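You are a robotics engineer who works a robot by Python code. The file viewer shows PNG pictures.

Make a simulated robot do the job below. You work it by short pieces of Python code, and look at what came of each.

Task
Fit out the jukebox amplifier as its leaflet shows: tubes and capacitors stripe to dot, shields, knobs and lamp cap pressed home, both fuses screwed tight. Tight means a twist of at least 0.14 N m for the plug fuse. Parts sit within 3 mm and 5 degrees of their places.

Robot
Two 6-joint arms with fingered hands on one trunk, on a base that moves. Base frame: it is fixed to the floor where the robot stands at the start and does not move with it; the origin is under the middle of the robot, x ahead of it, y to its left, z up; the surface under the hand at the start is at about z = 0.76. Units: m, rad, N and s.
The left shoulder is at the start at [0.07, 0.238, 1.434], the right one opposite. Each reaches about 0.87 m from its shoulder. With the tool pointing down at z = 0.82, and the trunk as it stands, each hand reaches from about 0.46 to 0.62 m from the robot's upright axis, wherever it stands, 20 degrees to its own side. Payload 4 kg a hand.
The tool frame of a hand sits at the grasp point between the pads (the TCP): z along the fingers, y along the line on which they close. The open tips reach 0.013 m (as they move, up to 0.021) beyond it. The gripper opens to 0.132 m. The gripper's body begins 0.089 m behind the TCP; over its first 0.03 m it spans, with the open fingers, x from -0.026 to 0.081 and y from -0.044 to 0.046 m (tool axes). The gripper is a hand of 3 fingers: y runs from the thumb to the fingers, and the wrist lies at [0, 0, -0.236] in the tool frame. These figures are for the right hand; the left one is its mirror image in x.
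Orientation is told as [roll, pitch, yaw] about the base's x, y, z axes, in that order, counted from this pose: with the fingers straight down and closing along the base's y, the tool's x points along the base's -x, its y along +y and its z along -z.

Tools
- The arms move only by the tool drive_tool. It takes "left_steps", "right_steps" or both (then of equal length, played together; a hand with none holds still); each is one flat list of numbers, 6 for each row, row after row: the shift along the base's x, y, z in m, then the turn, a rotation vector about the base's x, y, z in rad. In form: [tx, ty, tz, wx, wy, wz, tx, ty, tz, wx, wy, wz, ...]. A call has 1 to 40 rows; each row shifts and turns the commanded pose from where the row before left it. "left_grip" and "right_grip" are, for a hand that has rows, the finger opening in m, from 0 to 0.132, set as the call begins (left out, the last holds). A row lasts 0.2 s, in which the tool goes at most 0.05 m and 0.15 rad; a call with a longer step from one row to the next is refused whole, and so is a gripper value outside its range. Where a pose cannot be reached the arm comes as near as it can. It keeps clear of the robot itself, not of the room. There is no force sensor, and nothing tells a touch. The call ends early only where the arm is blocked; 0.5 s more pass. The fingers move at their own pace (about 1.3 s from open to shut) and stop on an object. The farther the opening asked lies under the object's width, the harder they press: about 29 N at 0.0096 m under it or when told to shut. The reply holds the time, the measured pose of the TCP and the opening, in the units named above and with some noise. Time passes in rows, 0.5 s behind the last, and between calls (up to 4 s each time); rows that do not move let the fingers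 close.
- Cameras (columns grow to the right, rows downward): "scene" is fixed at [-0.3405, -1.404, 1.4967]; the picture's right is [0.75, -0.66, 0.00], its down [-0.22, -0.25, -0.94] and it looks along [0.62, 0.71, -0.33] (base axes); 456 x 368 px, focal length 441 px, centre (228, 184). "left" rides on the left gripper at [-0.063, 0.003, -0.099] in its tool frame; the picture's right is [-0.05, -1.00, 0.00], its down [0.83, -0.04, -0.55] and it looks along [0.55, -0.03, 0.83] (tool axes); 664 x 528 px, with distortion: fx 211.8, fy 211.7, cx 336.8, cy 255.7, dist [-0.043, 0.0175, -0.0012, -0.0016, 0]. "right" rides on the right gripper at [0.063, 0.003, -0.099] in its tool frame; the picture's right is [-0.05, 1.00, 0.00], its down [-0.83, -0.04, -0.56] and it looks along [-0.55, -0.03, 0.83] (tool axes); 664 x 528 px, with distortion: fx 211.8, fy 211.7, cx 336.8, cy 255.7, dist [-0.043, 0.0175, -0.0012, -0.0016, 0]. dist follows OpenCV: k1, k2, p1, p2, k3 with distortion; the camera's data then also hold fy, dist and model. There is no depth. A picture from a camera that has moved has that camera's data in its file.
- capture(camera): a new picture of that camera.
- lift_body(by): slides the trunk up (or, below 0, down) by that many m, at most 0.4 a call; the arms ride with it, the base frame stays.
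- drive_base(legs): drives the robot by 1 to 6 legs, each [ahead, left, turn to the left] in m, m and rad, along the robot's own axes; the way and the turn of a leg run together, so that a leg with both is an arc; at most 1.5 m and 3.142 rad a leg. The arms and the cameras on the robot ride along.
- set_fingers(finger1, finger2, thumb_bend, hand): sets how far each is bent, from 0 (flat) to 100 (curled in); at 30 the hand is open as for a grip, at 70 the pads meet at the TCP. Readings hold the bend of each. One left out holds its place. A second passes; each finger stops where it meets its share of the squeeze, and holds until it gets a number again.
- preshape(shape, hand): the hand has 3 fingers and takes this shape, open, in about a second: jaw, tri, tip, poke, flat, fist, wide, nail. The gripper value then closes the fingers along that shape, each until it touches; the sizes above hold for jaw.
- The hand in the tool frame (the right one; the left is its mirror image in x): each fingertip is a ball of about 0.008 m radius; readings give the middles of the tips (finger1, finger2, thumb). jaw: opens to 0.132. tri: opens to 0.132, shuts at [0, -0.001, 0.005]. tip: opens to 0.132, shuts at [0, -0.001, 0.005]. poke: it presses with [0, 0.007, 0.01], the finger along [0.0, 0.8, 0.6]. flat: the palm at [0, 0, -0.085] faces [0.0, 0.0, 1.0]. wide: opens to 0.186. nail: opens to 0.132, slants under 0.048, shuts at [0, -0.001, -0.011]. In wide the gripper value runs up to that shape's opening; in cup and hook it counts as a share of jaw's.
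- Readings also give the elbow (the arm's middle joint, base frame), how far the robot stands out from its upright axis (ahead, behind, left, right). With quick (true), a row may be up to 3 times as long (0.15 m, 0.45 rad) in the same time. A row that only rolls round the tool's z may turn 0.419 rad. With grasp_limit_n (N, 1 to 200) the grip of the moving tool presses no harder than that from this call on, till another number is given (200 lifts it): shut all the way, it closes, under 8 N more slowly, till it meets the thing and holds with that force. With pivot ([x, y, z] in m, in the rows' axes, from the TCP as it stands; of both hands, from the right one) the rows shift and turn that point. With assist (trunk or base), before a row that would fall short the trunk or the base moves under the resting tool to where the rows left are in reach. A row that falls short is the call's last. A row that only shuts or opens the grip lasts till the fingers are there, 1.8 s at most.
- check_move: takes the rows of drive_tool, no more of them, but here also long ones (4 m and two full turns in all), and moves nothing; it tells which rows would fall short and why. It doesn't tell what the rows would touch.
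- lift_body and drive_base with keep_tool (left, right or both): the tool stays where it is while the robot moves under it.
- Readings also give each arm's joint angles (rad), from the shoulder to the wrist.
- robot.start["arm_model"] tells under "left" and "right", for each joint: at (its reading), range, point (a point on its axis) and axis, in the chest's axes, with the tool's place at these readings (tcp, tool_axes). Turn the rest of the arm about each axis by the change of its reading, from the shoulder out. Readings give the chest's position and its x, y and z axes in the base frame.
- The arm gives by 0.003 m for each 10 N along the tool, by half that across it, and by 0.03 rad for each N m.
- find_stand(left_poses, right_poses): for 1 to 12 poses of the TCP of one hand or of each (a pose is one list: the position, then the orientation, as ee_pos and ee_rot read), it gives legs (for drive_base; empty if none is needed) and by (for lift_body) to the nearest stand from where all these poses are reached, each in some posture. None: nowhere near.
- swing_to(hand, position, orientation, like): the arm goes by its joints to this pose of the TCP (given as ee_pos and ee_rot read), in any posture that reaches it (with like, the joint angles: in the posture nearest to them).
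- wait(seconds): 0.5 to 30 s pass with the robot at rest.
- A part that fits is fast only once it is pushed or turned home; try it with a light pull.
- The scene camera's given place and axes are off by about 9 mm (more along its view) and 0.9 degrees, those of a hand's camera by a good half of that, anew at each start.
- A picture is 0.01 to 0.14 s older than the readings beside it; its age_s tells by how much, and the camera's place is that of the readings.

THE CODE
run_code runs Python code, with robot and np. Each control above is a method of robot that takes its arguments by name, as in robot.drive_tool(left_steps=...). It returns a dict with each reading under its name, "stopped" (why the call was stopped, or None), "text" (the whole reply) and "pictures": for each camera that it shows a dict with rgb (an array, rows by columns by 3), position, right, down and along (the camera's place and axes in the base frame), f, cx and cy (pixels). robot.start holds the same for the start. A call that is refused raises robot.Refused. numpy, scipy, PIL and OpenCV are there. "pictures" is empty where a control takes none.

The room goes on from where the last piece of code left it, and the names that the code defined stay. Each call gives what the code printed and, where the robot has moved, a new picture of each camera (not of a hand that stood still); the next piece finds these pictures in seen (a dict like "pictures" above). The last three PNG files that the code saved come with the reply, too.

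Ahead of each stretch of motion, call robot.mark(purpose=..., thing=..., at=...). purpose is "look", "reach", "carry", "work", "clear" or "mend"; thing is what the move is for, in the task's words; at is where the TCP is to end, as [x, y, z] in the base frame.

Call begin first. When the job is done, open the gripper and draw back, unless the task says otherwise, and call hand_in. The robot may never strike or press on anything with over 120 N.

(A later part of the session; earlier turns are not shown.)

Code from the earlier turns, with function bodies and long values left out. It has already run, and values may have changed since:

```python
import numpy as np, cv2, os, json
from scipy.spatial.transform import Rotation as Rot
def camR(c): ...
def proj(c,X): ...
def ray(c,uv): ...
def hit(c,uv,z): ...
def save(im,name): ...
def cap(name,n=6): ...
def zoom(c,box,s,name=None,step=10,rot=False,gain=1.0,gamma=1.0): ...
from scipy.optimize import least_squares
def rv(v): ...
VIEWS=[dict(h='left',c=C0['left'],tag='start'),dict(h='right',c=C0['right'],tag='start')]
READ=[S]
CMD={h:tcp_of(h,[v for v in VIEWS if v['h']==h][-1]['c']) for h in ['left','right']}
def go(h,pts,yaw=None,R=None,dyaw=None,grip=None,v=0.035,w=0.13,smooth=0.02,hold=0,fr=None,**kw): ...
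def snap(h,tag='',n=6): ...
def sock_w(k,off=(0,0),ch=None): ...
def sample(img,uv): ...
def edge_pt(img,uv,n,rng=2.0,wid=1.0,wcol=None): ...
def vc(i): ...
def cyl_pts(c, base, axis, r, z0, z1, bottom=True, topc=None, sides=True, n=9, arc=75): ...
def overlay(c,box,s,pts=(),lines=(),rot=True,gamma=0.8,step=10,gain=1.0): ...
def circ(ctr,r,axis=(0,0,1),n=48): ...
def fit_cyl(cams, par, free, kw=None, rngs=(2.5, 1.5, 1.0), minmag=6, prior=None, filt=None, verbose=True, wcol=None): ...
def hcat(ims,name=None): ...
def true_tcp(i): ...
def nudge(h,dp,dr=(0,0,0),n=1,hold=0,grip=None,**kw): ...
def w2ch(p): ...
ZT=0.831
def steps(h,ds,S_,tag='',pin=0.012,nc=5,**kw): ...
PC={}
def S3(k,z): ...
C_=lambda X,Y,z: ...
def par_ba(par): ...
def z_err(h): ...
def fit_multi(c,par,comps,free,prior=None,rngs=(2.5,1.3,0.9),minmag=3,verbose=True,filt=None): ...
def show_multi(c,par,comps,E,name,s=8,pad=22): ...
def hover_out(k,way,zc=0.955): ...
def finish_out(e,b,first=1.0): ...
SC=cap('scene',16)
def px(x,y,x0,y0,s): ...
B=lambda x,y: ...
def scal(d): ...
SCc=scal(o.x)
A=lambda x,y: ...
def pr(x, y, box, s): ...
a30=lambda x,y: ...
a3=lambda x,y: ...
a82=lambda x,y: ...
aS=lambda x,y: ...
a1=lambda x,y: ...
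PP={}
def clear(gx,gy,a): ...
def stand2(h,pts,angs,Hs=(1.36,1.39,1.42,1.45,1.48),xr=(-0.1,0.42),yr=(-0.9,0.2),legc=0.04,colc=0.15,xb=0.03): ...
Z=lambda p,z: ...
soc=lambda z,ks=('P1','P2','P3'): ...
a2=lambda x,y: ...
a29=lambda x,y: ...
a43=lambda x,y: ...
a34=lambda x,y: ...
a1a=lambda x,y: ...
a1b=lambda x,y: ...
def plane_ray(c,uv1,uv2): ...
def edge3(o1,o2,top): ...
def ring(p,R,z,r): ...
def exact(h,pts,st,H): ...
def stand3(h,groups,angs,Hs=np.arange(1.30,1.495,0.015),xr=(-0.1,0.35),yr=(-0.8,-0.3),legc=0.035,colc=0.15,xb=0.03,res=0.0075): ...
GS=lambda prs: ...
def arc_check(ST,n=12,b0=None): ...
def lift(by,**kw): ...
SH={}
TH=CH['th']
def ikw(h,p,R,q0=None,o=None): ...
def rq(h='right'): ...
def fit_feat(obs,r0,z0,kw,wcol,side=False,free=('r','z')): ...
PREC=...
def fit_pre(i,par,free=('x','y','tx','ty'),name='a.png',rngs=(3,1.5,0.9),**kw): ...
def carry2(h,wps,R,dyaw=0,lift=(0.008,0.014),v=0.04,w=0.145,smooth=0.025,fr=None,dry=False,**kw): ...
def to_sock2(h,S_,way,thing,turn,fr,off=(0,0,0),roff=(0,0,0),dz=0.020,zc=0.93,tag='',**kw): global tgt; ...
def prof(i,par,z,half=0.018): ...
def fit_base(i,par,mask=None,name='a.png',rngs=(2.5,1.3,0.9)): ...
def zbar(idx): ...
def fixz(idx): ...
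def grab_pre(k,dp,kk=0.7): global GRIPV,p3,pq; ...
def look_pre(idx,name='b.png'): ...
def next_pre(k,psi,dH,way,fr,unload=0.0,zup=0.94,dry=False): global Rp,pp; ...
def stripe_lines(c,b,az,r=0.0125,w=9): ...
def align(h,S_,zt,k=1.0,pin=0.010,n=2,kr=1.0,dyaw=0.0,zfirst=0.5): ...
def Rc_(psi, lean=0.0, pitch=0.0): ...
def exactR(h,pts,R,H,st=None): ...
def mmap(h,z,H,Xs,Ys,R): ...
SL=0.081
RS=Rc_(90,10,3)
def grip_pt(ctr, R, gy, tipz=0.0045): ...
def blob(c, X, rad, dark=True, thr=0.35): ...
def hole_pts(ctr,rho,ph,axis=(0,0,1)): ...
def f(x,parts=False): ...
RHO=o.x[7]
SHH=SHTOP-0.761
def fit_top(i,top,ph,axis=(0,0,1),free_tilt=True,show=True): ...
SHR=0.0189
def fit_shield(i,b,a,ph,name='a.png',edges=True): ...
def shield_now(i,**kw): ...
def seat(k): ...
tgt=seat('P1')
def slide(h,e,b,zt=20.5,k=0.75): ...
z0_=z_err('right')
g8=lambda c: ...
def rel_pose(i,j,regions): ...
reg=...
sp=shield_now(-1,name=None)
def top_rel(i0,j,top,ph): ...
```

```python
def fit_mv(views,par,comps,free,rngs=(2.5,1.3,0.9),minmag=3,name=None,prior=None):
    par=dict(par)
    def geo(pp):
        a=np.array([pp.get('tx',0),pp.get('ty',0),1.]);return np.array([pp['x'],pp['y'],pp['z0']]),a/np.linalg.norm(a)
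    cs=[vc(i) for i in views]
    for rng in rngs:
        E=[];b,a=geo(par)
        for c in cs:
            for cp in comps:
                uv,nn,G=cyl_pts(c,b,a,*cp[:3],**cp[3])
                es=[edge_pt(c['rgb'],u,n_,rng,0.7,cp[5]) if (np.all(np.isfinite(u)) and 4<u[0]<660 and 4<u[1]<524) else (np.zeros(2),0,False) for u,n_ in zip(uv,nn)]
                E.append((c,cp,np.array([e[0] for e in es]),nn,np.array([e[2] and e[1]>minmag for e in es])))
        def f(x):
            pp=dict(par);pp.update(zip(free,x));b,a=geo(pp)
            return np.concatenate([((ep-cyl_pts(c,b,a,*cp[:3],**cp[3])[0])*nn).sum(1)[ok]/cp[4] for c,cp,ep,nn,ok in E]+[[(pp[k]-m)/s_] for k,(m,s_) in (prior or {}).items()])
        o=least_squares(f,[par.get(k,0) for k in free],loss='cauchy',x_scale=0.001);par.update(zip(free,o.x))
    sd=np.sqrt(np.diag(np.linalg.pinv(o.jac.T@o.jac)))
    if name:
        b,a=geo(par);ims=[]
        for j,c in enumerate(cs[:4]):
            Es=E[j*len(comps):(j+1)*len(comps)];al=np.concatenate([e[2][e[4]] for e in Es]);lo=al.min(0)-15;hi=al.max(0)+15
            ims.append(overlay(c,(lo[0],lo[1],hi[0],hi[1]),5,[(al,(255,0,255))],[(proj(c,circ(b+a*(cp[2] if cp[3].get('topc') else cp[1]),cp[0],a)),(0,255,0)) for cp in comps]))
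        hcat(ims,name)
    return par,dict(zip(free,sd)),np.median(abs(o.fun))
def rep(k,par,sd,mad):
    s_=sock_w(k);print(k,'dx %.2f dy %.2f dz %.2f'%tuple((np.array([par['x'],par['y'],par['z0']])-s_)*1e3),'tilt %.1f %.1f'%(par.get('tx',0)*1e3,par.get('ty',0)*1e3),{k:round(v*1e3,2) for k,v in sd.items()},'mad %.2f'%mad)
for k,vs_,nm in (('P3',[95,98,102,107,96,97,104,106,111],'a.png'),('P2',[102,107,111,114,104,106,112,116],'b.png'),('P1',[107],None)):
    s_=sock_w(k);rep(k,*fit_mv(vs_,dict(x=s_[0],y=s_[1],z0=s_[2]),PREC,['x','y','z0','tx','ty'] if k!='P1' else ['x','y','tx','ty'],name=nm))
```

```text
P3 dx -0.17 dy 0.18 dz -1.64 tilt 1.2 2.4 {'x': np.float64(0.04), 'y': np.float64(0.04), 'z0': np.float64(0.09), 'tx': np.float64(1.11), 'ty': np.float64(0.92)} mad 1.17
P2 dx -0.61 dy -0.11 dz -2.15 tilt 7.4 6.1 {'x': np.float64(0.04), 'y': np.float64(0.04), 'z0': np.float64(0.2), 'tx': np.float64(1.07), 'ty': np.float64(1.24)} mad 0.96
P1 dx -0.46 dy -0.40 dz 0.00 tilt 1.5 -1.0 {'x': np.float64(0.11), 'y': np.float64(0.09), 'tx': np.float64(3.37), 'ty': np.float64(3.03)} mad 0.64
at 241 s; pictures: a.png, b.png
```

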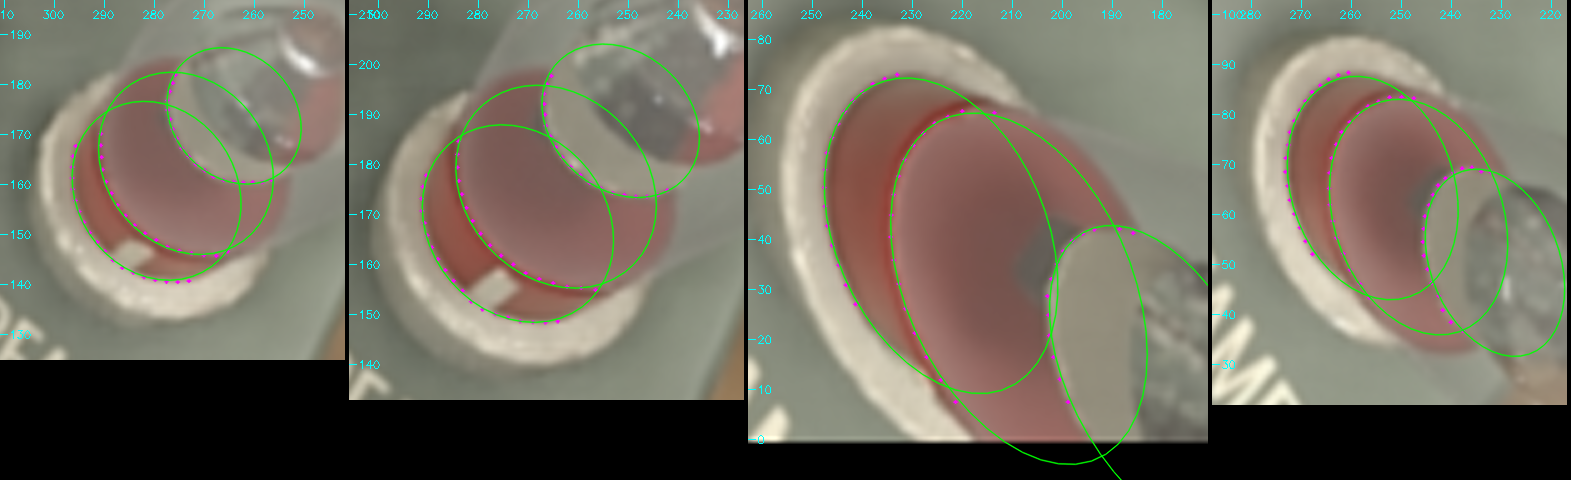

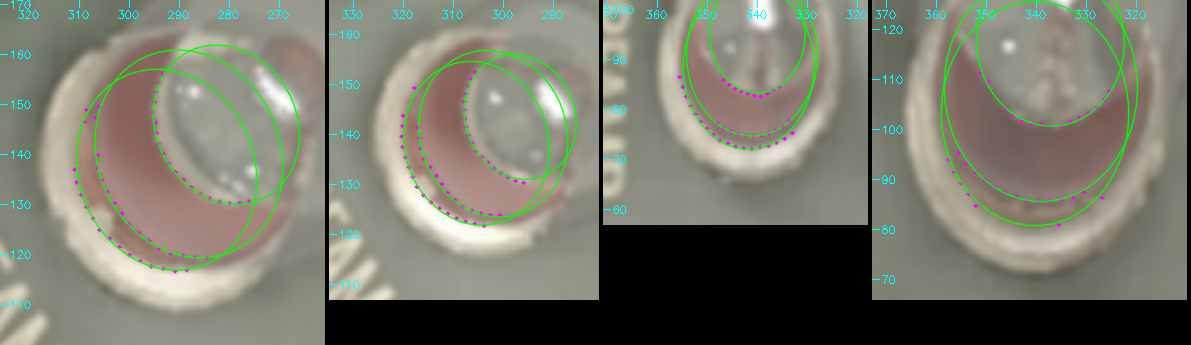

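```python
def hist(rng):
    for i in rng:
        v=VIEWS[i];p,R=true_tcp(i);pc,Rc=v['cmd']
        print(i,'%-10s'%v['tag'],'t %.1f'%v['read']['clock'],'true',(p*1e3).round(2),'cmdz %.2f'%(pc[2]*1e3),'d',((p-pc)*1e3).round(1),(Rot.from_matrix(R@Rc.T).as_rotvec()*1e3).round(1),'w',v['read'][v['h']+'_gripper_width'])
    print()
for r_ in (range(13,22),range(25,29),range(34,40),range(43,50),range(55,60),range(63,67),range(70,74),range(77,81)): hist(r_)
```

```text
13 hover R2   t 19.8 true [ 671.78 -129.07  968.28] cmdz 968.00 d [-0.4  1.3  0.3] [-0.5  3.4 -3.3] w 0.0271
14 low R2     t 20.7 true [ 674.59 -129.28  946.24] cmdz 946.00 d [1.  0.6 0.2] [-0.5  3.1 -2.6] w 0.0271
15            t 21.1 true [ 673.99 -130.57  941.98] cmdz 942.50 d [ 1.1 -0.7 -0.5] [-0.6  3.4 -2.8] w 0.0271
16            t 21.6 true [ 673.5  -130.56  940.6 ] cmdz 939.50 d [ 0.7 -1.3  1.1] [-1.5  2.3 -2.8] w 0.0271
17            t 22.4 true [ 673.91 -128.56  941.39] cmdz 942.10 d [ 1.3 -0.3 -0.7] [-1.5  3.  -2.7] w 0.0265
18            t 22.8 true [ 673.09 -129.54  937.91] cmdz 938.10 d [ 0.9 -1.  -0.2] [-0.2  4.1 -2.7] w 0.0265
19            t 23.9 true [ 674.55 -129.35  927.69] cmdz 927.10 d [ 2.1 -1.1  0.6] [-1.6  2.9 -2.5] w 0.0266
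20            t 24.6 true [ 673.23 -129.37  926.51] cmdz 923.10 d [ 1.3 -1.2  3.4] [-2.7  1.7 -2.7] w 0.0275
21            t 25.1 true [ 672.83 -129.23  927.22] cmdz 930.60 d [ 0.9 -1.  -3.4] [-1.2  5.9 -2.7] w 0.0273

25 hover R1   t 40.1 true [679.88 -66.49 950.05] cmdz 949.50 d [-2.3  0.2  0.6] [-2.1  4.   1.8] w 0.0292
26            t 40.7 true [684.17 -66.16 942.05] cmdz 942.50 d [ 0.1  0.6 -0.5] [ 0.6  7.5 -5.4] w 0.0292
27            t 41.4 true [683.37 -67.22 937.25] cmdz 938.00 d [ 0.   0.6 -0.8] [ 0.2  6.6 -5.3] w 0.0292
28            t 42.8 true [683.26 -67.82 926.72] cmdz 923.50 d [-0.1  0.   3.2] [0.8 2.7 3.7] w 0.0293

34 hover F1   t 59.6 true [ 662.26 -191.37  934.39] cmdz 934.27 d [-1.6 -0.7  0.1] [-2.3 -1.   3.2] w 0.0275
35            t 60.4 true [ 664.19 -188.5   925.92] cmdz 926.27 d [-1.2  0.7 -0.4] [-3.2 -0.2  3.9] w 0.0275
36            t 61.0 true [ 664.19 -190.07  922.08] cmdz 922.27 d [-1.1  0.5 -0.2] [-3.  -1.8  4.1] w 0.0275
37            t 61.8 true [ 664.6  -189.8   918.36] cmdz 917.27 d [-0.7  0.8  1.1] [-3.8 -1.3  4.8] w 0.028
38            t 62.7 true [ 665.31 -191.02  910.75] cmdz 905.20 d [ 0.  -0.4  5.5] [-4.  -5.6  5.3] w 0.0287
39            t 63.5 true [ 664.95 -189.8   911.74] cmdz 913.70 d [-0.3  0.8 -2. ] [-3.1 -0.9  4.9] w 0.0281

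43 hover F2   t 76.1 true [ 652.47 -250.19  935.78] cmdz 936.18 d [-0.5 -0.5 -0.4] [-6.1 -4.   0.3] w 0.0275
44            t 76.8 true [ 652.91 -249.26  928.12] cmdz 929.71 d [ 0.1  0.  -1.6] [-4.4 -3.   1.2] w 0.0281
45            t 77.8 true [ 651.27 -249.86  925.18] cmdz 923.91 d [-1.   0.2  1.3] [-5.  -5.5  1.3] w 0.0281
46            t 78.2 true [ 651.77 -250.36  923.67] cmdz 920.91 d [-0.9 -0.3  2.8] [-5.5 -7.4  2.6] w 0.028
47            t 78.7 true [ 651.8  -250.35  920.24] cmdz 917.91 d [-0.9 -0.5  2.3] [-4.4 -6.1  3. ] w 0.0281
48            t 79.8 true [ 653.53 -251.4   913.45] cmdz 907.71 d [ 0.9 -1.6  5.7] [-6.5 -8.3  4.7] w 0.0287
49            t 80.2 true [ 652.61 -249.99  913.83] cmdz 913.21 d [ 0.2 -0.8  0.6] [-6.3 -5.6  5. ] w 0.0287

55 hover O4   t 95.7 true [ 583.16 -155.27  939.23] cmdz 940.26 d [ 1.  0. -1.] [ 3.7 -0.8 -4.2] w 0.0364
56            t 96.7 true [ 582.79 -156.97  934.4 ] cmdz 935.08 d [ 1.5 -1.1 -0.7] [ 4.5 -0.4 -4.2] w 0.0366
57            t 97.7 true [ 581.52 -155.66  927.22] cmdz 928.94 d [ 1.3 -0.7 -1.7] [ 5.7  0.8 -4.1] w 0.0366
58            t 98.6 true [ 581.99 -156.29  919.24] cmdz 915.49 d [ 1.7 -1.3  3.8] [ 1.6 -5.3 -3.7] w 0.0369
59            t 99.5 true [ 581.76 -156.33  920.02] cmdz 922.74 d [ 1.5 -1.3 -2.7] [ 6.5 -0.6 -4.3] w 0.0371

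63 hover O3   t 112.5 true [594.1  -86.89 941.86] cmdz 942.17 d [ 1.4 -0.5 -0.3] [-1.1  4.8 -4.2] w 0.0351
64            t 113.3 true [592.87 -86.86 936.03] cmdz 935.87 d [ 0.3 -0.2  0.2] [-2.   3.3 -4.5] w 0.0351
65            t 114.3 true [594.01 -87.36 928.78] cmdz 929.60 d [ 0.7 -0.3 -0.8] [-0.7  5.  -4.4] w 0.0351
66            t 115.1 true [593.94 -87.55 920.81] cmdz 916.59 d [ 0.6 -0.5  4.2] [-2.3  1.  -4. ] w 0.0351

70 hover O2   t 125.7 true [604.34 -18.29 943.16] cmdz 941.01 d [ 0.3 -1.5  2.1] [ 2.3 -1.  -4.2] w 0.0364
71            t 126.5 true [604.56 -19.55 932.98] cmdz 932.27 d [ 0.2 -2.3  0.7] [ 1.9 -0.6 -4.2] w 0.0364
72            t 127.9 true [605.58 -18.88 927.71] cmdz 927.91 d [ 1.  -2.  -0.2] [ 0.9  0.4 -4.3] w 0.0363
73            t 128.9 true [605.42 -17.75 919.07] cmdz 914.81 d [ 0.9 -1.9  4.3] [-4.  -3.5 -4.5] w 0.0367

77 hover O1   t 139.4 true [618.25  50.45 942.98] cmdz 942.27 d [ 2.4 -1.4  0.7] [-3.   5.7 -2. ] w 0.0369
78            t 140.2 true [617.    51.69 936.25] cmdz 934.95 d [ 1.6 -0.8  1.3] [-3.   6.  -2.2] w 0.0369
79            t 141.2 true [617.66  50.45 928.94] cmdz 928.57 d [ 1.6 -1.6  0.4] [-3.2  4.8 -2.6] w 0.0369
80            t 142.0 true [617.11  51.03 921.09] cmdz 915.50 d [ 1.4 -1.4  5.6] [-3.5 -1.1 -2.9] w 0.0369
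at 241 s; pictures: none, as the robot has not moved
```

```python
print({k:v for k,v in PC.items() if k.startswith('cap')})
CAPC=[(0.0172,0.004,0.072,dict(sides=True,bottom=False,topc=None),0.25,(0.75,0.3,-0.6))]
for k,vs_,nm in (('F1',[87,95,98,102,107,111,112,55],'a.png'),('F2',[87,95,98,107,111,112,116,55],'b.png')):
    s_=sock_w(k);rep(k,*fit_mv(vs_,dict(x=s_[0],y=s_[1],z0=s_[2]),CAPC,['x','y','tx','ty'],name=nm,rngs=(3.5,2,1.2)))
```

```text
{'cap1': {'x': np.float64(0.6788081512330153), 'y': np.float64(0.18684341757005943), 'z0': 0.7807, 'h': np.float64(0.07485359233410449), 'r': np.float64(0.01716647217149727)}, 'cap2': {'x': np.float64(0.5527775328507416), 'y': np.float64(0.28253585911967155), 'z0': 0.7807, 'h': np.float64(0.07466939166172194), 'r': np.float64(0.01728877682217815)}}
F1 dx 1.29 dy 0.98 dz 0.00 tilt 2.5 -17.0 {'x': np.float64(0.22), 'y': np.float64(0.16), 'tx': np.float64(4.73), 'ty': np.float64(3.45)} mad 0.76
F2 dx 2.52 dy 0.79 dz 0.00 tilt -48.9 -17.5 {'x': np.float64(0.4), 'y': np.float64(0.16), 'tx': np.float64(8.04), 'ty': np.float64(3.17)} mad 0.75
at 241 s; pictures: a.png, b.png
```

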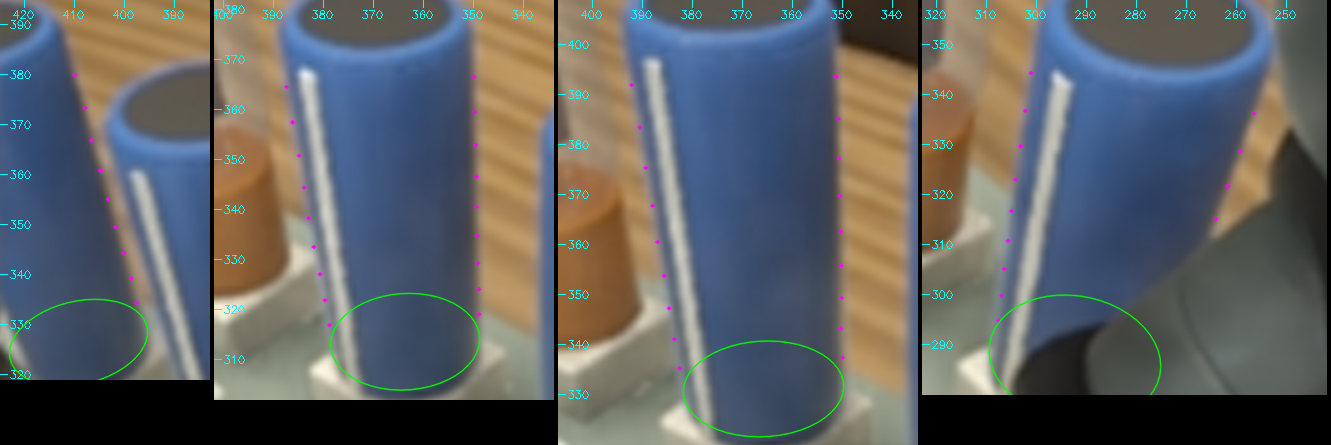

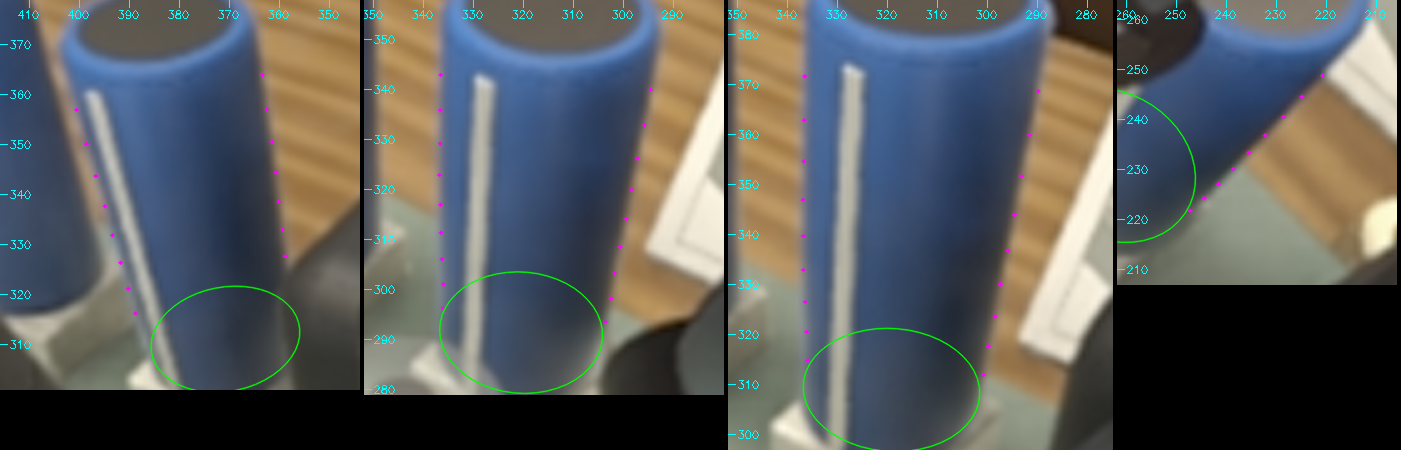

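```python
def fit_disc(views,ctr,r,wcol,name=None,rngs=(4,2,1.0),free_r=True,minmag=4):
    x=np.r_[ctr,r];cs=[vc(i) if not isinstance(i,dict) else i for i in views];t=np.linspace(0,2*np.pi,32,endpoint=False)
    def pts(c,x):
        P_=x[:3]+x[3]*np.c_[np.cos(t),np.sin(t),0*t];uv=proj(c,P_);tg=proj(c,P_+1e-4*np.c_[-np.sin(t),np.cos(t),0*t])-uv;tg/=np.linalg.norm(tg,axis=1,keepdims=True)
        nn=np.c_[tg[:,1],-tg[:,0]];nn*=np.sign(((uv-proj(c,x[:3]))*nn).sum(1))[:,None];return uv,nn
    for rng in rngs:
        E=[]
        for c in cs:
            uv,nn=pts(c,x);es=[edge_pt(c['rgb'],u,n_,rng,0.7,wcol) if (np.all(np.isfinite(u)) and 4<u[0]<c['rgb'].shape[1]-4 and 4<u[1]<c['rgb'].shape[0]-4) else (np.zeros(2),0,False) for u,n_ in zip(uv,nn)]
            E.append((c,np.array([e[0] for e in es]),nn,np.array([e[2] and e[1]>minmag for e in es])))
        o=least_squares(lambda x:np.concatenate([((ep-pts(c,x)[0])*nn).sum(1)[ok]/0.2 for c,ep,nn,ok in E]+[[(x[3]-r)/(0.01 if free_r else 1e-5)],[(x[2]-ctr[2])/0.01]]),x,loss='cauchy',x_scale=0.001);x=o.x
    sd=np.sqrt(np.diag(np.linalg.pinv(o.jac.T@o.jac)))
    print((x*1e3).round(2),(sd*1e3).round(2),[int(e[3].sum()) for e in E],'mad %.2f'%(np.median(abs(o.fun))*0.2))
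    if name:
        ims=[]
        for c,ep,nn,ok in E[:6]:
            uv=pts(c,x)[0];lo=np.nanmin(uv,0)-10;hi=np.nanmax(uv,0)+10;s_=min(10,250/(hi-lo).max())
            ims.append(overlay(c,(lo[0],lo[1],hi[0],hi[1]),s_,[(ep[ok],(255,0,255))],[(np.r_[uv,uv[:1]],(0,255,0))]))
        hcat(ims,name)
    return x
for k,vs_,nm in (('F1',[95,98,102,111,43,107,55,87],'a.png'),('F2',[87,95,98,111,112,116,55],'b.png')):
    s_=sock_w(k);x=fit_disc(vs_,[s_[0],s_[1],0.9225],0.0145,(-0.6,0,0.8),name=nm);print(k,((x[:3]-s_)*1e3).round(2))
```

```text
[ 663.17 -191.28  923.13   13.  ] [0.08 0.06 0.06 0.04] [32, 30, 32, 32, 10, 32, 27, 11] mad 0.27
F1 [ 1.26 -0.46 76.09]
[ 651.21 -250.58  923.41   13.42] [0.07 0.04 0.06 0.03] [32, 32, 32, 32, 30, 28, 32] mad 0.24
F2 [-0.47 -0.55 76.37]
at 241 s; pictures: a.png, b.png
```

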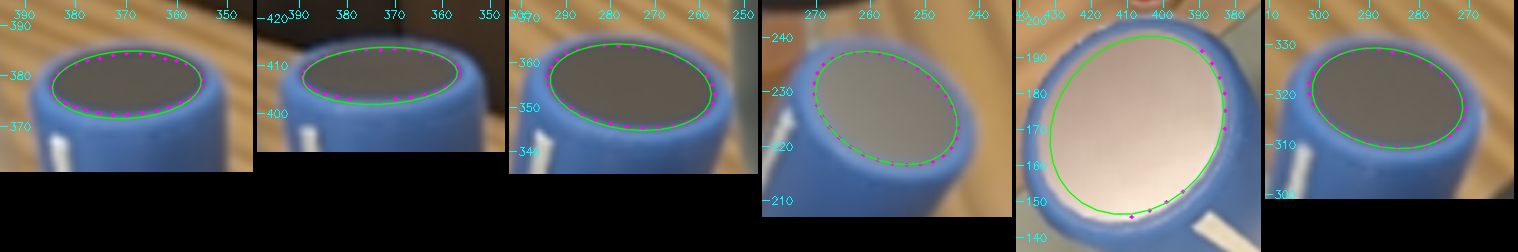

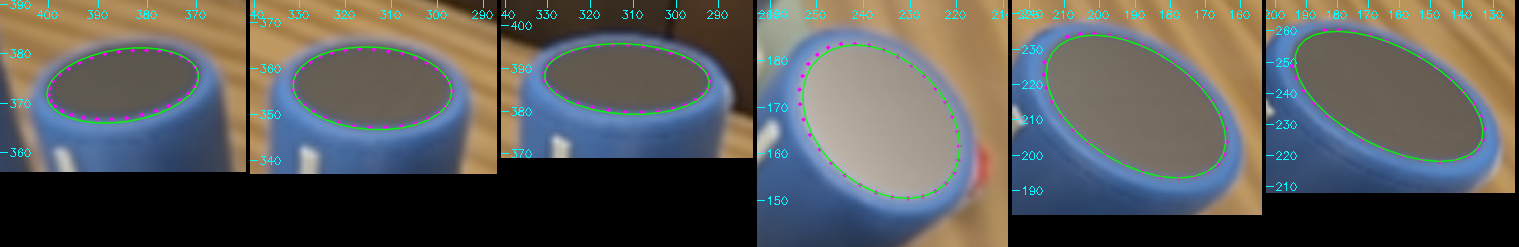

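```python
e,b=steps('right',[[0,0,-4.5],[0,0,-4],[0,0,-3.3]],tgt,pin=0,nc=10,grip=0.0,grasp_limit_n=29)
print('load',(z_err('right')-z0_)*1e3,READ[-1]['right_fingertips'])
top_rel(116,len(VIEWS)-1,np.array([0.5705,-0.2185,0.9205]),np.radians(55))
```

```text
t=241.6 stopped=None w=0.0315 cmd [ 0.5716 -0.221   0.904 ] [-0.0536 -0.1704  1.3988]
   view 121 cam-cmd mm [-0.5  1.   9.5] mrad [ 8.3 -2.1 -3. ] | read-cmd mm [-0.9  0.3  7.8]
   loc n=7 rms 0.10 dv [-0.8  0.2 -1.4  0.5  0.2 -0.6]
   moved [ 0.31  0.1  -1.24] [ 7.7 -4.   0.2] true-cmd [-1.26  1.25  8.05] [ 8.8 -1.9 -3.6]
   base over socket -0.6 mm, pins off [0.79 0.4 ] mm, tilt [-7.9 -6.1] mrad
load 8.371723271925923 [[0.012, 0.0209, 0.0041], [-0.0117, 0.0219, 0.0044], [0.0001, -0.0242, 0.0038]]
116 121 146 [ 0.32 -0.86  0.31  2.42  1.   -0.72] [0.04 0.01 0.03 0.16 0.43 0.14] 0.08052228092080327
    top [ 0.57051 -0.21854  0.92114]
at 242 s; pictures: scene
```

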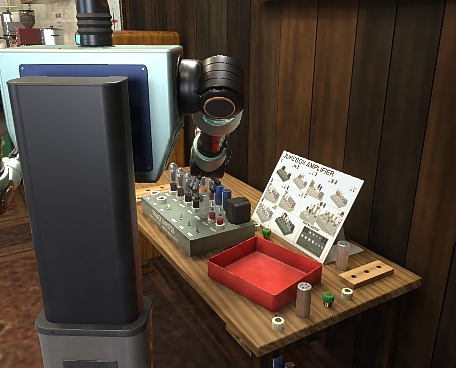

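```python
def to_shield(k,way,RS,fr,unload,zup=0.946,off=(-1.2,1.2,-1.0),dH=0.0):
    p=CMD['right'][0]
    g0=grip_pt([SH[k]['x'],SH[k]['y'],0.761+SL],RS,0.001)
    W_=[[p[0],p[1],zup]]+way+[g0+[0,0,0.042-dH]-np.array(off)*1e-3]
    P_=np.concatenate([np.linspace(a,b_,4) for a,b_ in zip(W_[:-1],W_[1:])]);print(exactR('right',P_,RS,READ[-1]['chest position'][2]).round(2),exactR('right',[g0],RS,READ[-1]['chest position'][2]+dH))
    robot.mark(purpose='clear',thing='shield',at=[float(p[0]),float(p[1]),zup])
    nudge('right',[0,0,unload],grip=0.044,hold=3,grasp_limit_n=20)
    robot.mark(purpose='reach',thing='shield',at=[float(x) for x in g0])
    go('right',W_,R=RS,fr=fr,v=0.04,smooth=0.012)
    if dH: lift(dH)
    snap('right','hover '+k,8)
    return g0
def top_fit(i,k):
    c=vc(i);pz,E=fit_cyl([c],dict(SH[k],h=SHH,r=0.0178),['x','y'],kw=dict(topc='all',bottom=False,sides=False),minmag=4,rngs=(8,3,1.5),verbose=False)
    top=par_ba(pz)[0]+[0,0,SHH]
    t=np.radians(np.arange(0,60,2.));ph=t[np.argmin([sample(c['rgb'],proj(c,hole_pts(top,0.010,a))).mean() for a in t])]
    x,U,ok=fit_top(i,top,ph,free_tilt=False);return x
g0=to_shield('sh2',[C_(80,-280,0.946),C_(190,-490,0.925),C_(240,-545,0.895)],RS,[0,0.5,1,1,1],0.008)
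x=top_fit(-1,'sh2');print(SH['sh2'])
```

```text
[0.2  0.3  0.28 0.26 0.26 0.35 0.3  0.18 0.18 0.17 0.17 0.18 0.18 0.19 0.21 0.22] [0.27181169]
t=242.8 stopped=None w=0.0455 cmd [ 0.5716 -0.221   0.912 ] [-0.0536 -0.1704  1.3988]
t=246.7 stopped=None w=0.0455 cmd [ 0.7519 -0.7036  0.885 ] [-0.0529 -0.1745  1.403 ]
   view 122 cam-cmd mm [-2.4  0.3 -2.1] mrad [-0.6  0.6 -5.4] | read-cmd mm [-2.4 -0.4 -1.6]
Traceback (most recent call last):
  File "code185", line 20, in <module>
    x=top_fit(-1,'sh2');print(SH['sh2'])
  File "code185", line 18, in top_fit
    x,U,ok=fit_top(i,top,ph,free_tilt=False);return x
           ~~~~~~~^^^^^^^^^^^^^^^^^^^^^^^^^^
  File "code169", line 9, in fit_top
    o=least_squares(lambda x:np.r_[((proj(c,hole_pts(x[:3],RHO,x[3],[x[4],x[5],1]))[ok]-U)/0.05).ravel(),(x[4:6]-a[:2])/(0.05 if free_tilt else 1e-4)],x,x_scale=0.001);x=o.x
  File "code169", line 9, in <lambda>
    o=least_squares(lambda x:np.r_[((proj(c,hole_pts(x[:3],RHO,x[3],[x[4],x[5],1]))[ok]-U)/0.05).ravel(),(x[4:6]-a[:2])/(0.05 if free_tilt else 1e-4)],x,x_scale=0.001);x=o.x
                                     ~~~~~~~~~~~~~~~~~~~~~~~~~~~~~~~~~~~~~~~~~~~~~~~~~~^~
ValueError: operands could not be broadcast together with shapes (0,2) (0,)
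at 247 s; pictures: scene, right
```

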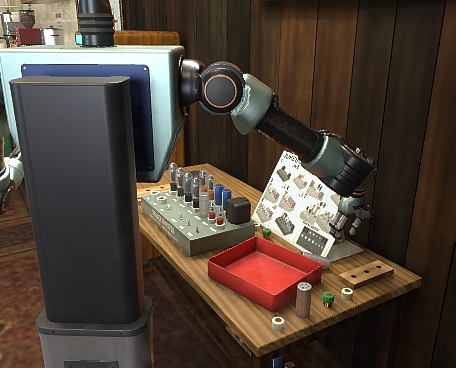

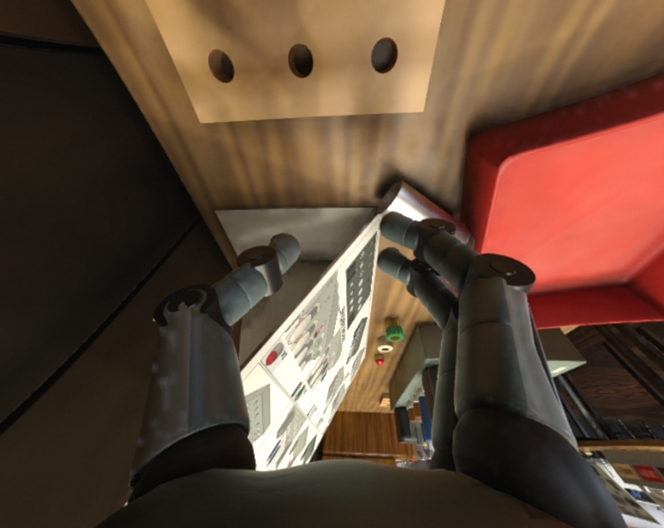

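```python
S2=cap('scene',12)
hcat([zoom(SC,(245,140,400,300),4.5),zoom(S2,(245,140,400,300),4.5)],'a.png')
c=VIEWS[-1]['c'];zoom(c,(200,100,560,400),3.5,'b.png',rot=True,step=20)
hcat([zoom(VIEWS[i]['c'],(200,100,560,400),2,rot=True,step=20) for i in (108,110)],'c.png')
print(READ[-1]['text']);print(READ[-2]['chest position'])
```

```text
clock: 246.7
left_ee_pos: [0.0865, -0.0075, 0.9518]
left_ee_rot: [-0.006, -0.012, -2.511]
left_gripper_width: 0.0577
left_shape: jaw
left_bend: [53.0, 53.0, 52.0]
left_fingertips: [[-0.0116, 0.037, 0.0051], [0.0121, 0.036, 0.0049], [-0.0003, -0.0375, 0.0042]]
left_joint angles: [0.284, 0.363, 0.0, 1.677, 0.368, -1.963, -1.728]
left_elbow: [-0.1175, -0.2308, 1.0975]
right_ee_pos: [0.7495, -0.704, 0.8834]
right_ee_rot: [-0.052, -0.172, 1.399]
right_gripper_width: 0.0455
right_shape: jaw
right_bend: [57.0, 57.0, 56.0]
right_fingertips: [[0.0118, 0.0307, 0.0045], [-0.0115, 0.0301, 0.0047], [-0.0004, -0.0312, 0.0042]]
right_joint angles: [-0.017, 0.984, 0.0, 1.216, 1.124, -1.21, -2.468]
right_elbow: [0.4496, -0.8739, 1.1984]
right joints allow a turn about the tool's z of: [5.411, -0.524]
trunk travel left (down, up): [-0.823, 0.117]
robot x, y, heading: [0.0148, -0.6016, 0.828]
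stands out: [0.527, 0.252, 0.425, 0.675]
chest position: [0.0173, -0.5997, 1.3757]
chest axes: [[0.679, 0.7341, -0.0019], [-0.7341, 0.679, 0.0007], [0.0018, 0.0009, 1.0]]
[0.016, -0.5984, 1.3759]
at 248 s; pictures: a.png, b.png, c.png
```

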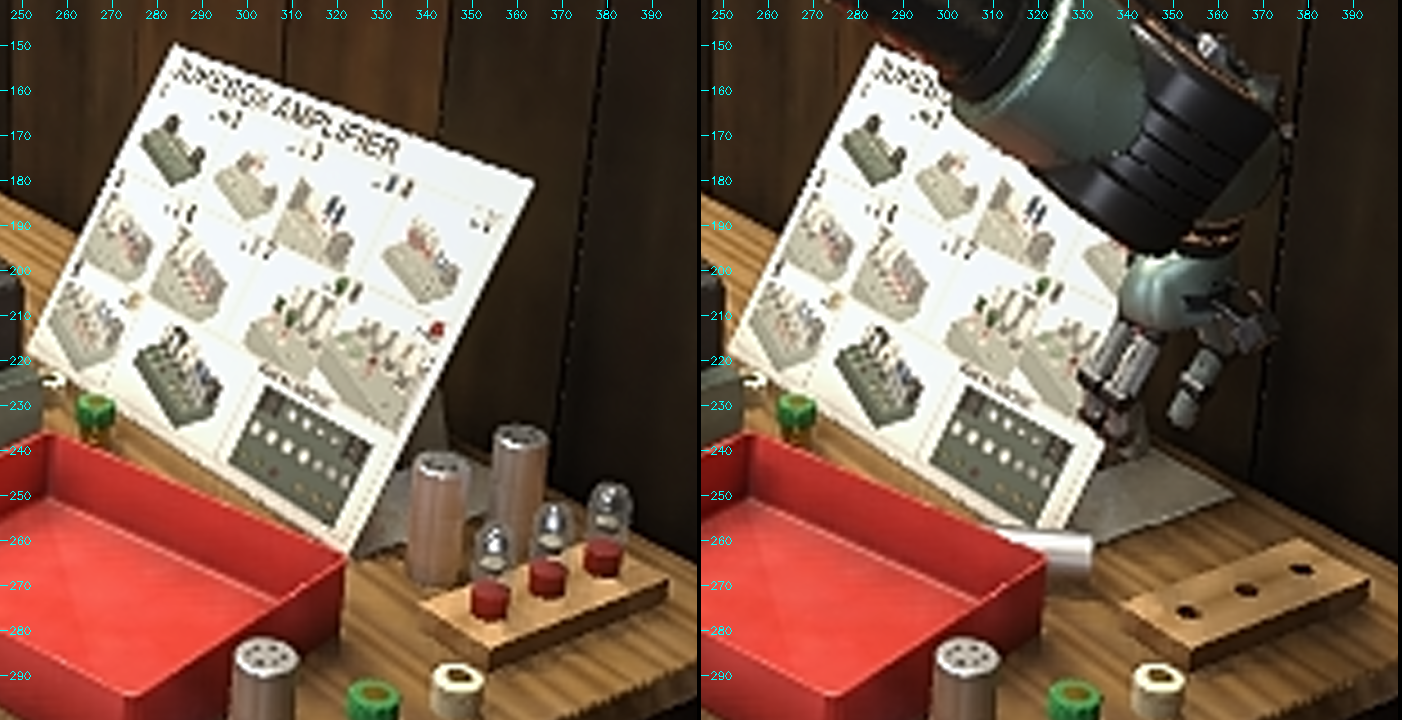

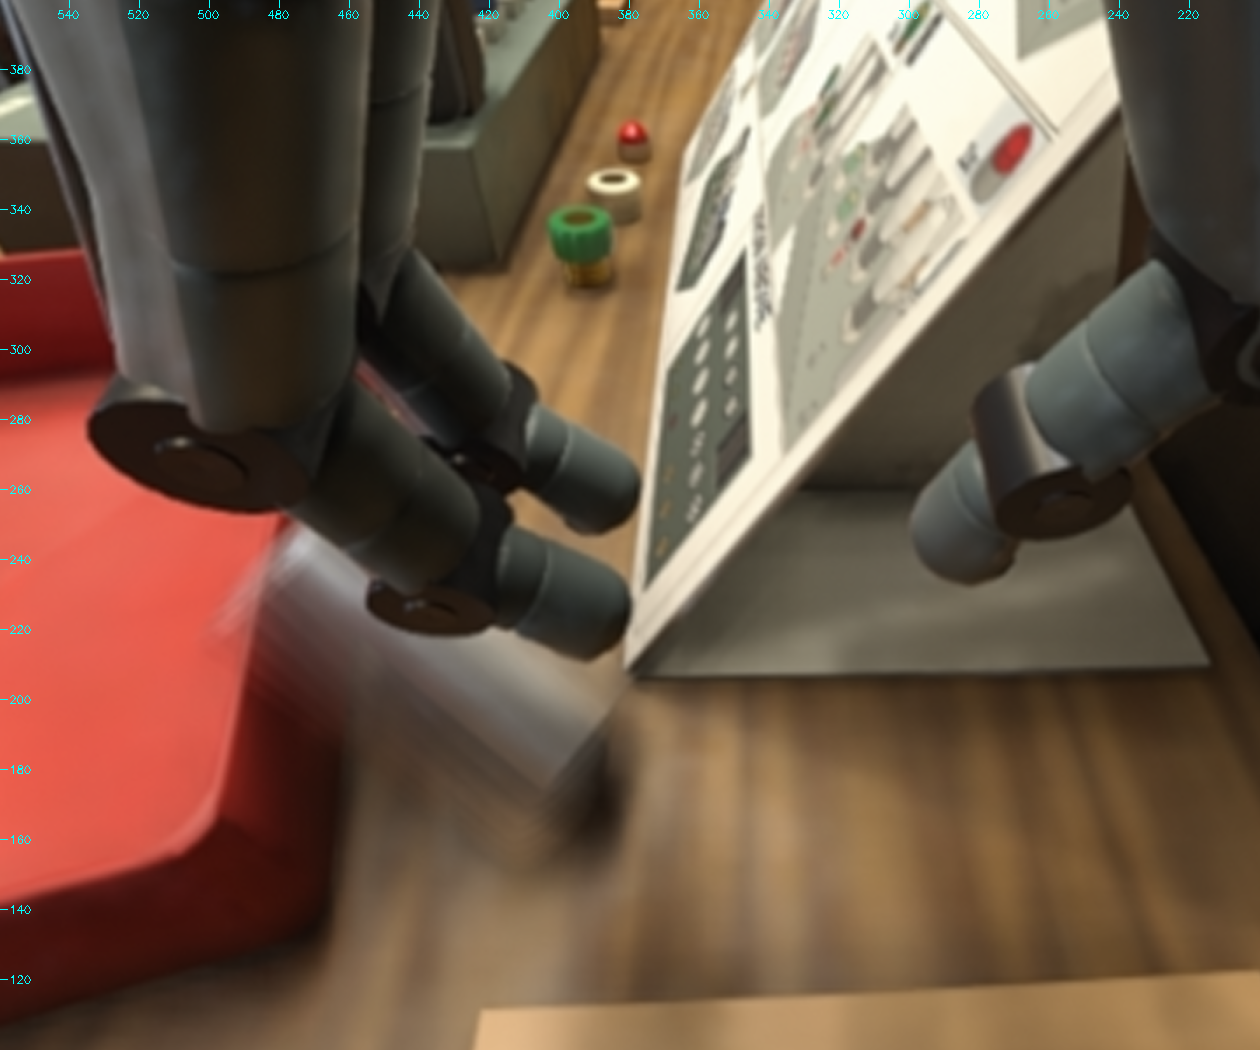

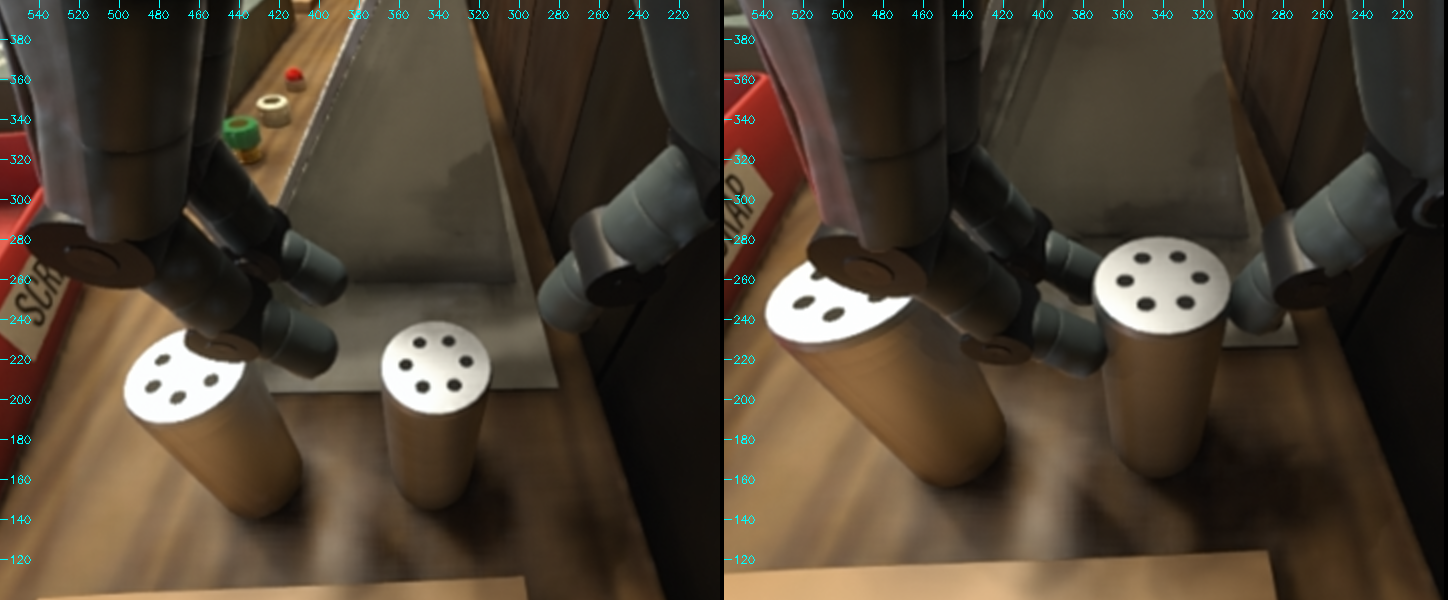

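```python
c=snap('right','fallen sh2',10);save(c['rgb'],'a.png');zoom(c,(340,110,540,290),6,'b.png',rot=True,step=10,gamma=0.8)
S2=cap('scene',12);zoom(S2,(280,230,370,300),12,'c.png')
print(robot.capture(camera='right').get('clock'))
```

```text
view 123 cam-cmd mm [-2.2  0.7 -2.6] mrad [-0.7 -1.3 -5.1] | read-cmd mm [-2.4 -0.4 -1.6]
None
at 248 s; pictures: a.png, b.png, c.png
```

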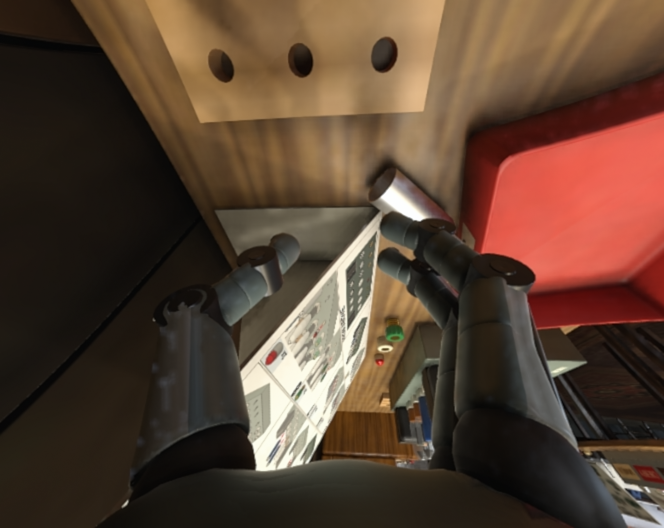

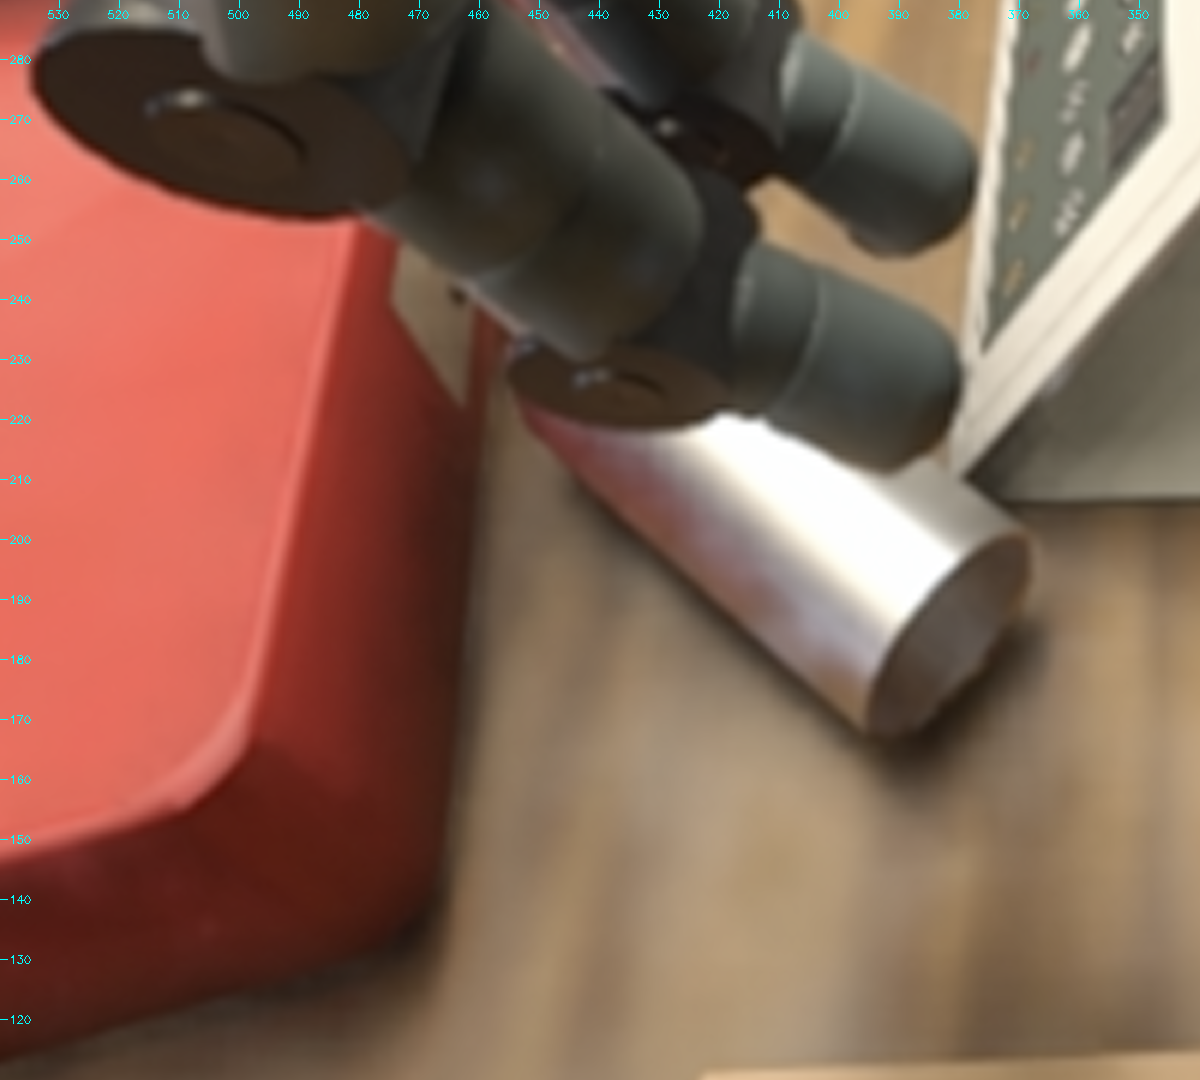

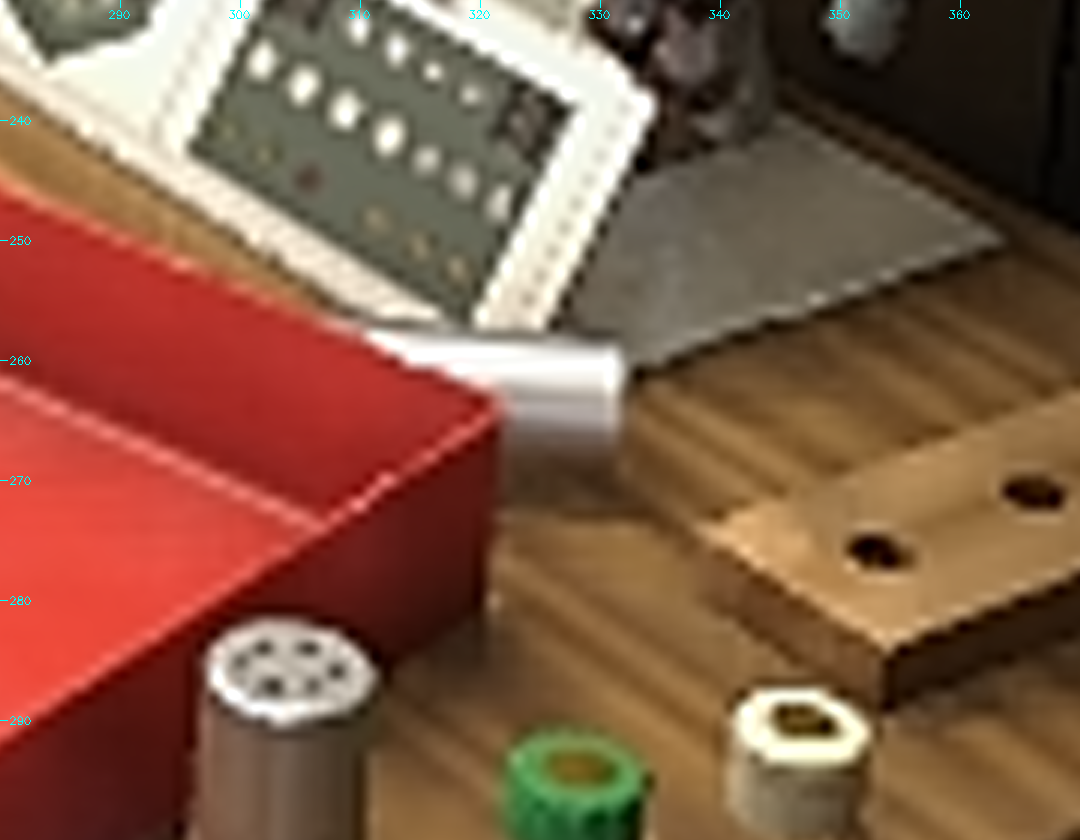

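```python
c=vc(123);B_=lambda x,y:pr(x,y,(340,110,540,290),6)
rim=np.array([B_(*q) for q in [(1010,534),(965,557),(915,612),(880,668),(868,705),(885,737),(910,732),(985,648),(1022,595),(1031,560)]])
side1=np.array([B_(*q) for q in [(860,724),(780,656),(700,585),(620,515),(545,445)]]);side2=np.array([B_(*q) for q in [(1015,525),(975,490),(945,467)]])
Sx=lambda x,y:np.array([280+x/12,230+y/12])
stop=np.array([Sx(380,324),Sx(480,330),Sx(600,338)]);send=np.array([Sx(622,365),Sx(622,410)])
def line_d(c,uv,o_,a):
    d=ray(c,uv);n=np.cross(d,a);n/=np.linalg.norm(n,axis=1,keepdims=True);return np.abs((o_-c['position'])@n.T)
def f(x):
    o_=np.array([x[0],x[1],x[3]]);a=np.array([np.cos(x[2]),np.sin(x[2]),0]);C=proj(c,circ(o_,SHR,a,400))
    r1=np.array([np.linalg.norm(C-u,axis=1).min() for u in rim])
    return np.r_[r1/0.5,(line_d(c,np.r_[side1,side2],o_,a)-SHR)/0.0005,(line_d(SCc,stop,o_,a)-SHR)/0.0015,(x[3]-0.78)/0.0005]
o0=hit(c,rim.mean(0),0.78);o=least_squares(f,[o0[0],o0[1],np.radians(130),0.78],x_scale=0.001);print(o.x,np.round(o.fun,1))
FO=np.array([o.x[0],o.x[1],o.x[3]]);FA=np.array([np.cos(o.x[2]),np.sin(o.x[2]),0])
print('open end',(w2ch(FO)*1e3).round(1),'closed',(w2ch(FO+FA*SHH)*1e3).round(1),'az',np.degrees(o.x[2]-TH))
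for nm,q,z in (('tray rim',(352,225),0.82),('tray rim',(305,480),0.82),('tray rim',(250,700),0.82),('tray side rim',(100,840),0.82),('tray foot',(470,600),0.761),('tray foot',(445,860),0.761),('leaf corner',(955,478),0.763),('leaf foot',(1190,502),0.761)): print(nm,(w2ch(hit(c,B_(*q),z))*1e3).round(0))
c83=vc(83)
for q,z in (((355,177),0.82),((165,10),0.82),((260,100),0.82),((505,3),0.82)): print('83',(w2ch(hit(c83,q,z))*1e3).round(0))
L=[(proj(c,circ(FO+FA*t_,SHR,FA)),(0,255,0)) for t_ in (0,SHH)]
hcat([overlay(c,(350,130,500,270),5,[],L),overlay(SCc|{'rgb':S2['rgb']},(290,240,350,290),10,[],[(proj(SCc,circ(FO+FA*t_,SHR,FA)),(0,255,0)) for t_ in (0,SHH)],rot=False)],'a.png')
```

```text
[ 0.71840313 -0.68541083  2.29060255  0.77933859] [ 2.   1.1  1.4  1.   1.   0.9  0.1  3.   1.3  1.8 -0.3  0.  -0.1  0.  -0.8 -1.2  0.3  0.5 -0.7 -0.5 -0.4 -1.3]
open end [ 221.9 -525.1  779.3] closed [ 152.7 -469.3  779.3] az 141.12096791333616
tray rim [ 127. -476.  820.]
tray rim [ 140. -522.  820.]
tray rim [ 147. -552.  820.]
tray side rim [ 138. -567.  820.]
tray foot [ 135. -509.  761.]
tray foot [ 146. -551.  761.]
leaf corner [ 217. -487.  763.]
leaf foot [ 260. -491.  761.]
83 [  78. -309.  820.]
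83 [ 147. -554.  820.]
83 [ 123. -450.  820.]
83 [-133. -364.  820.]
at 248 s; pictures: a.png
```

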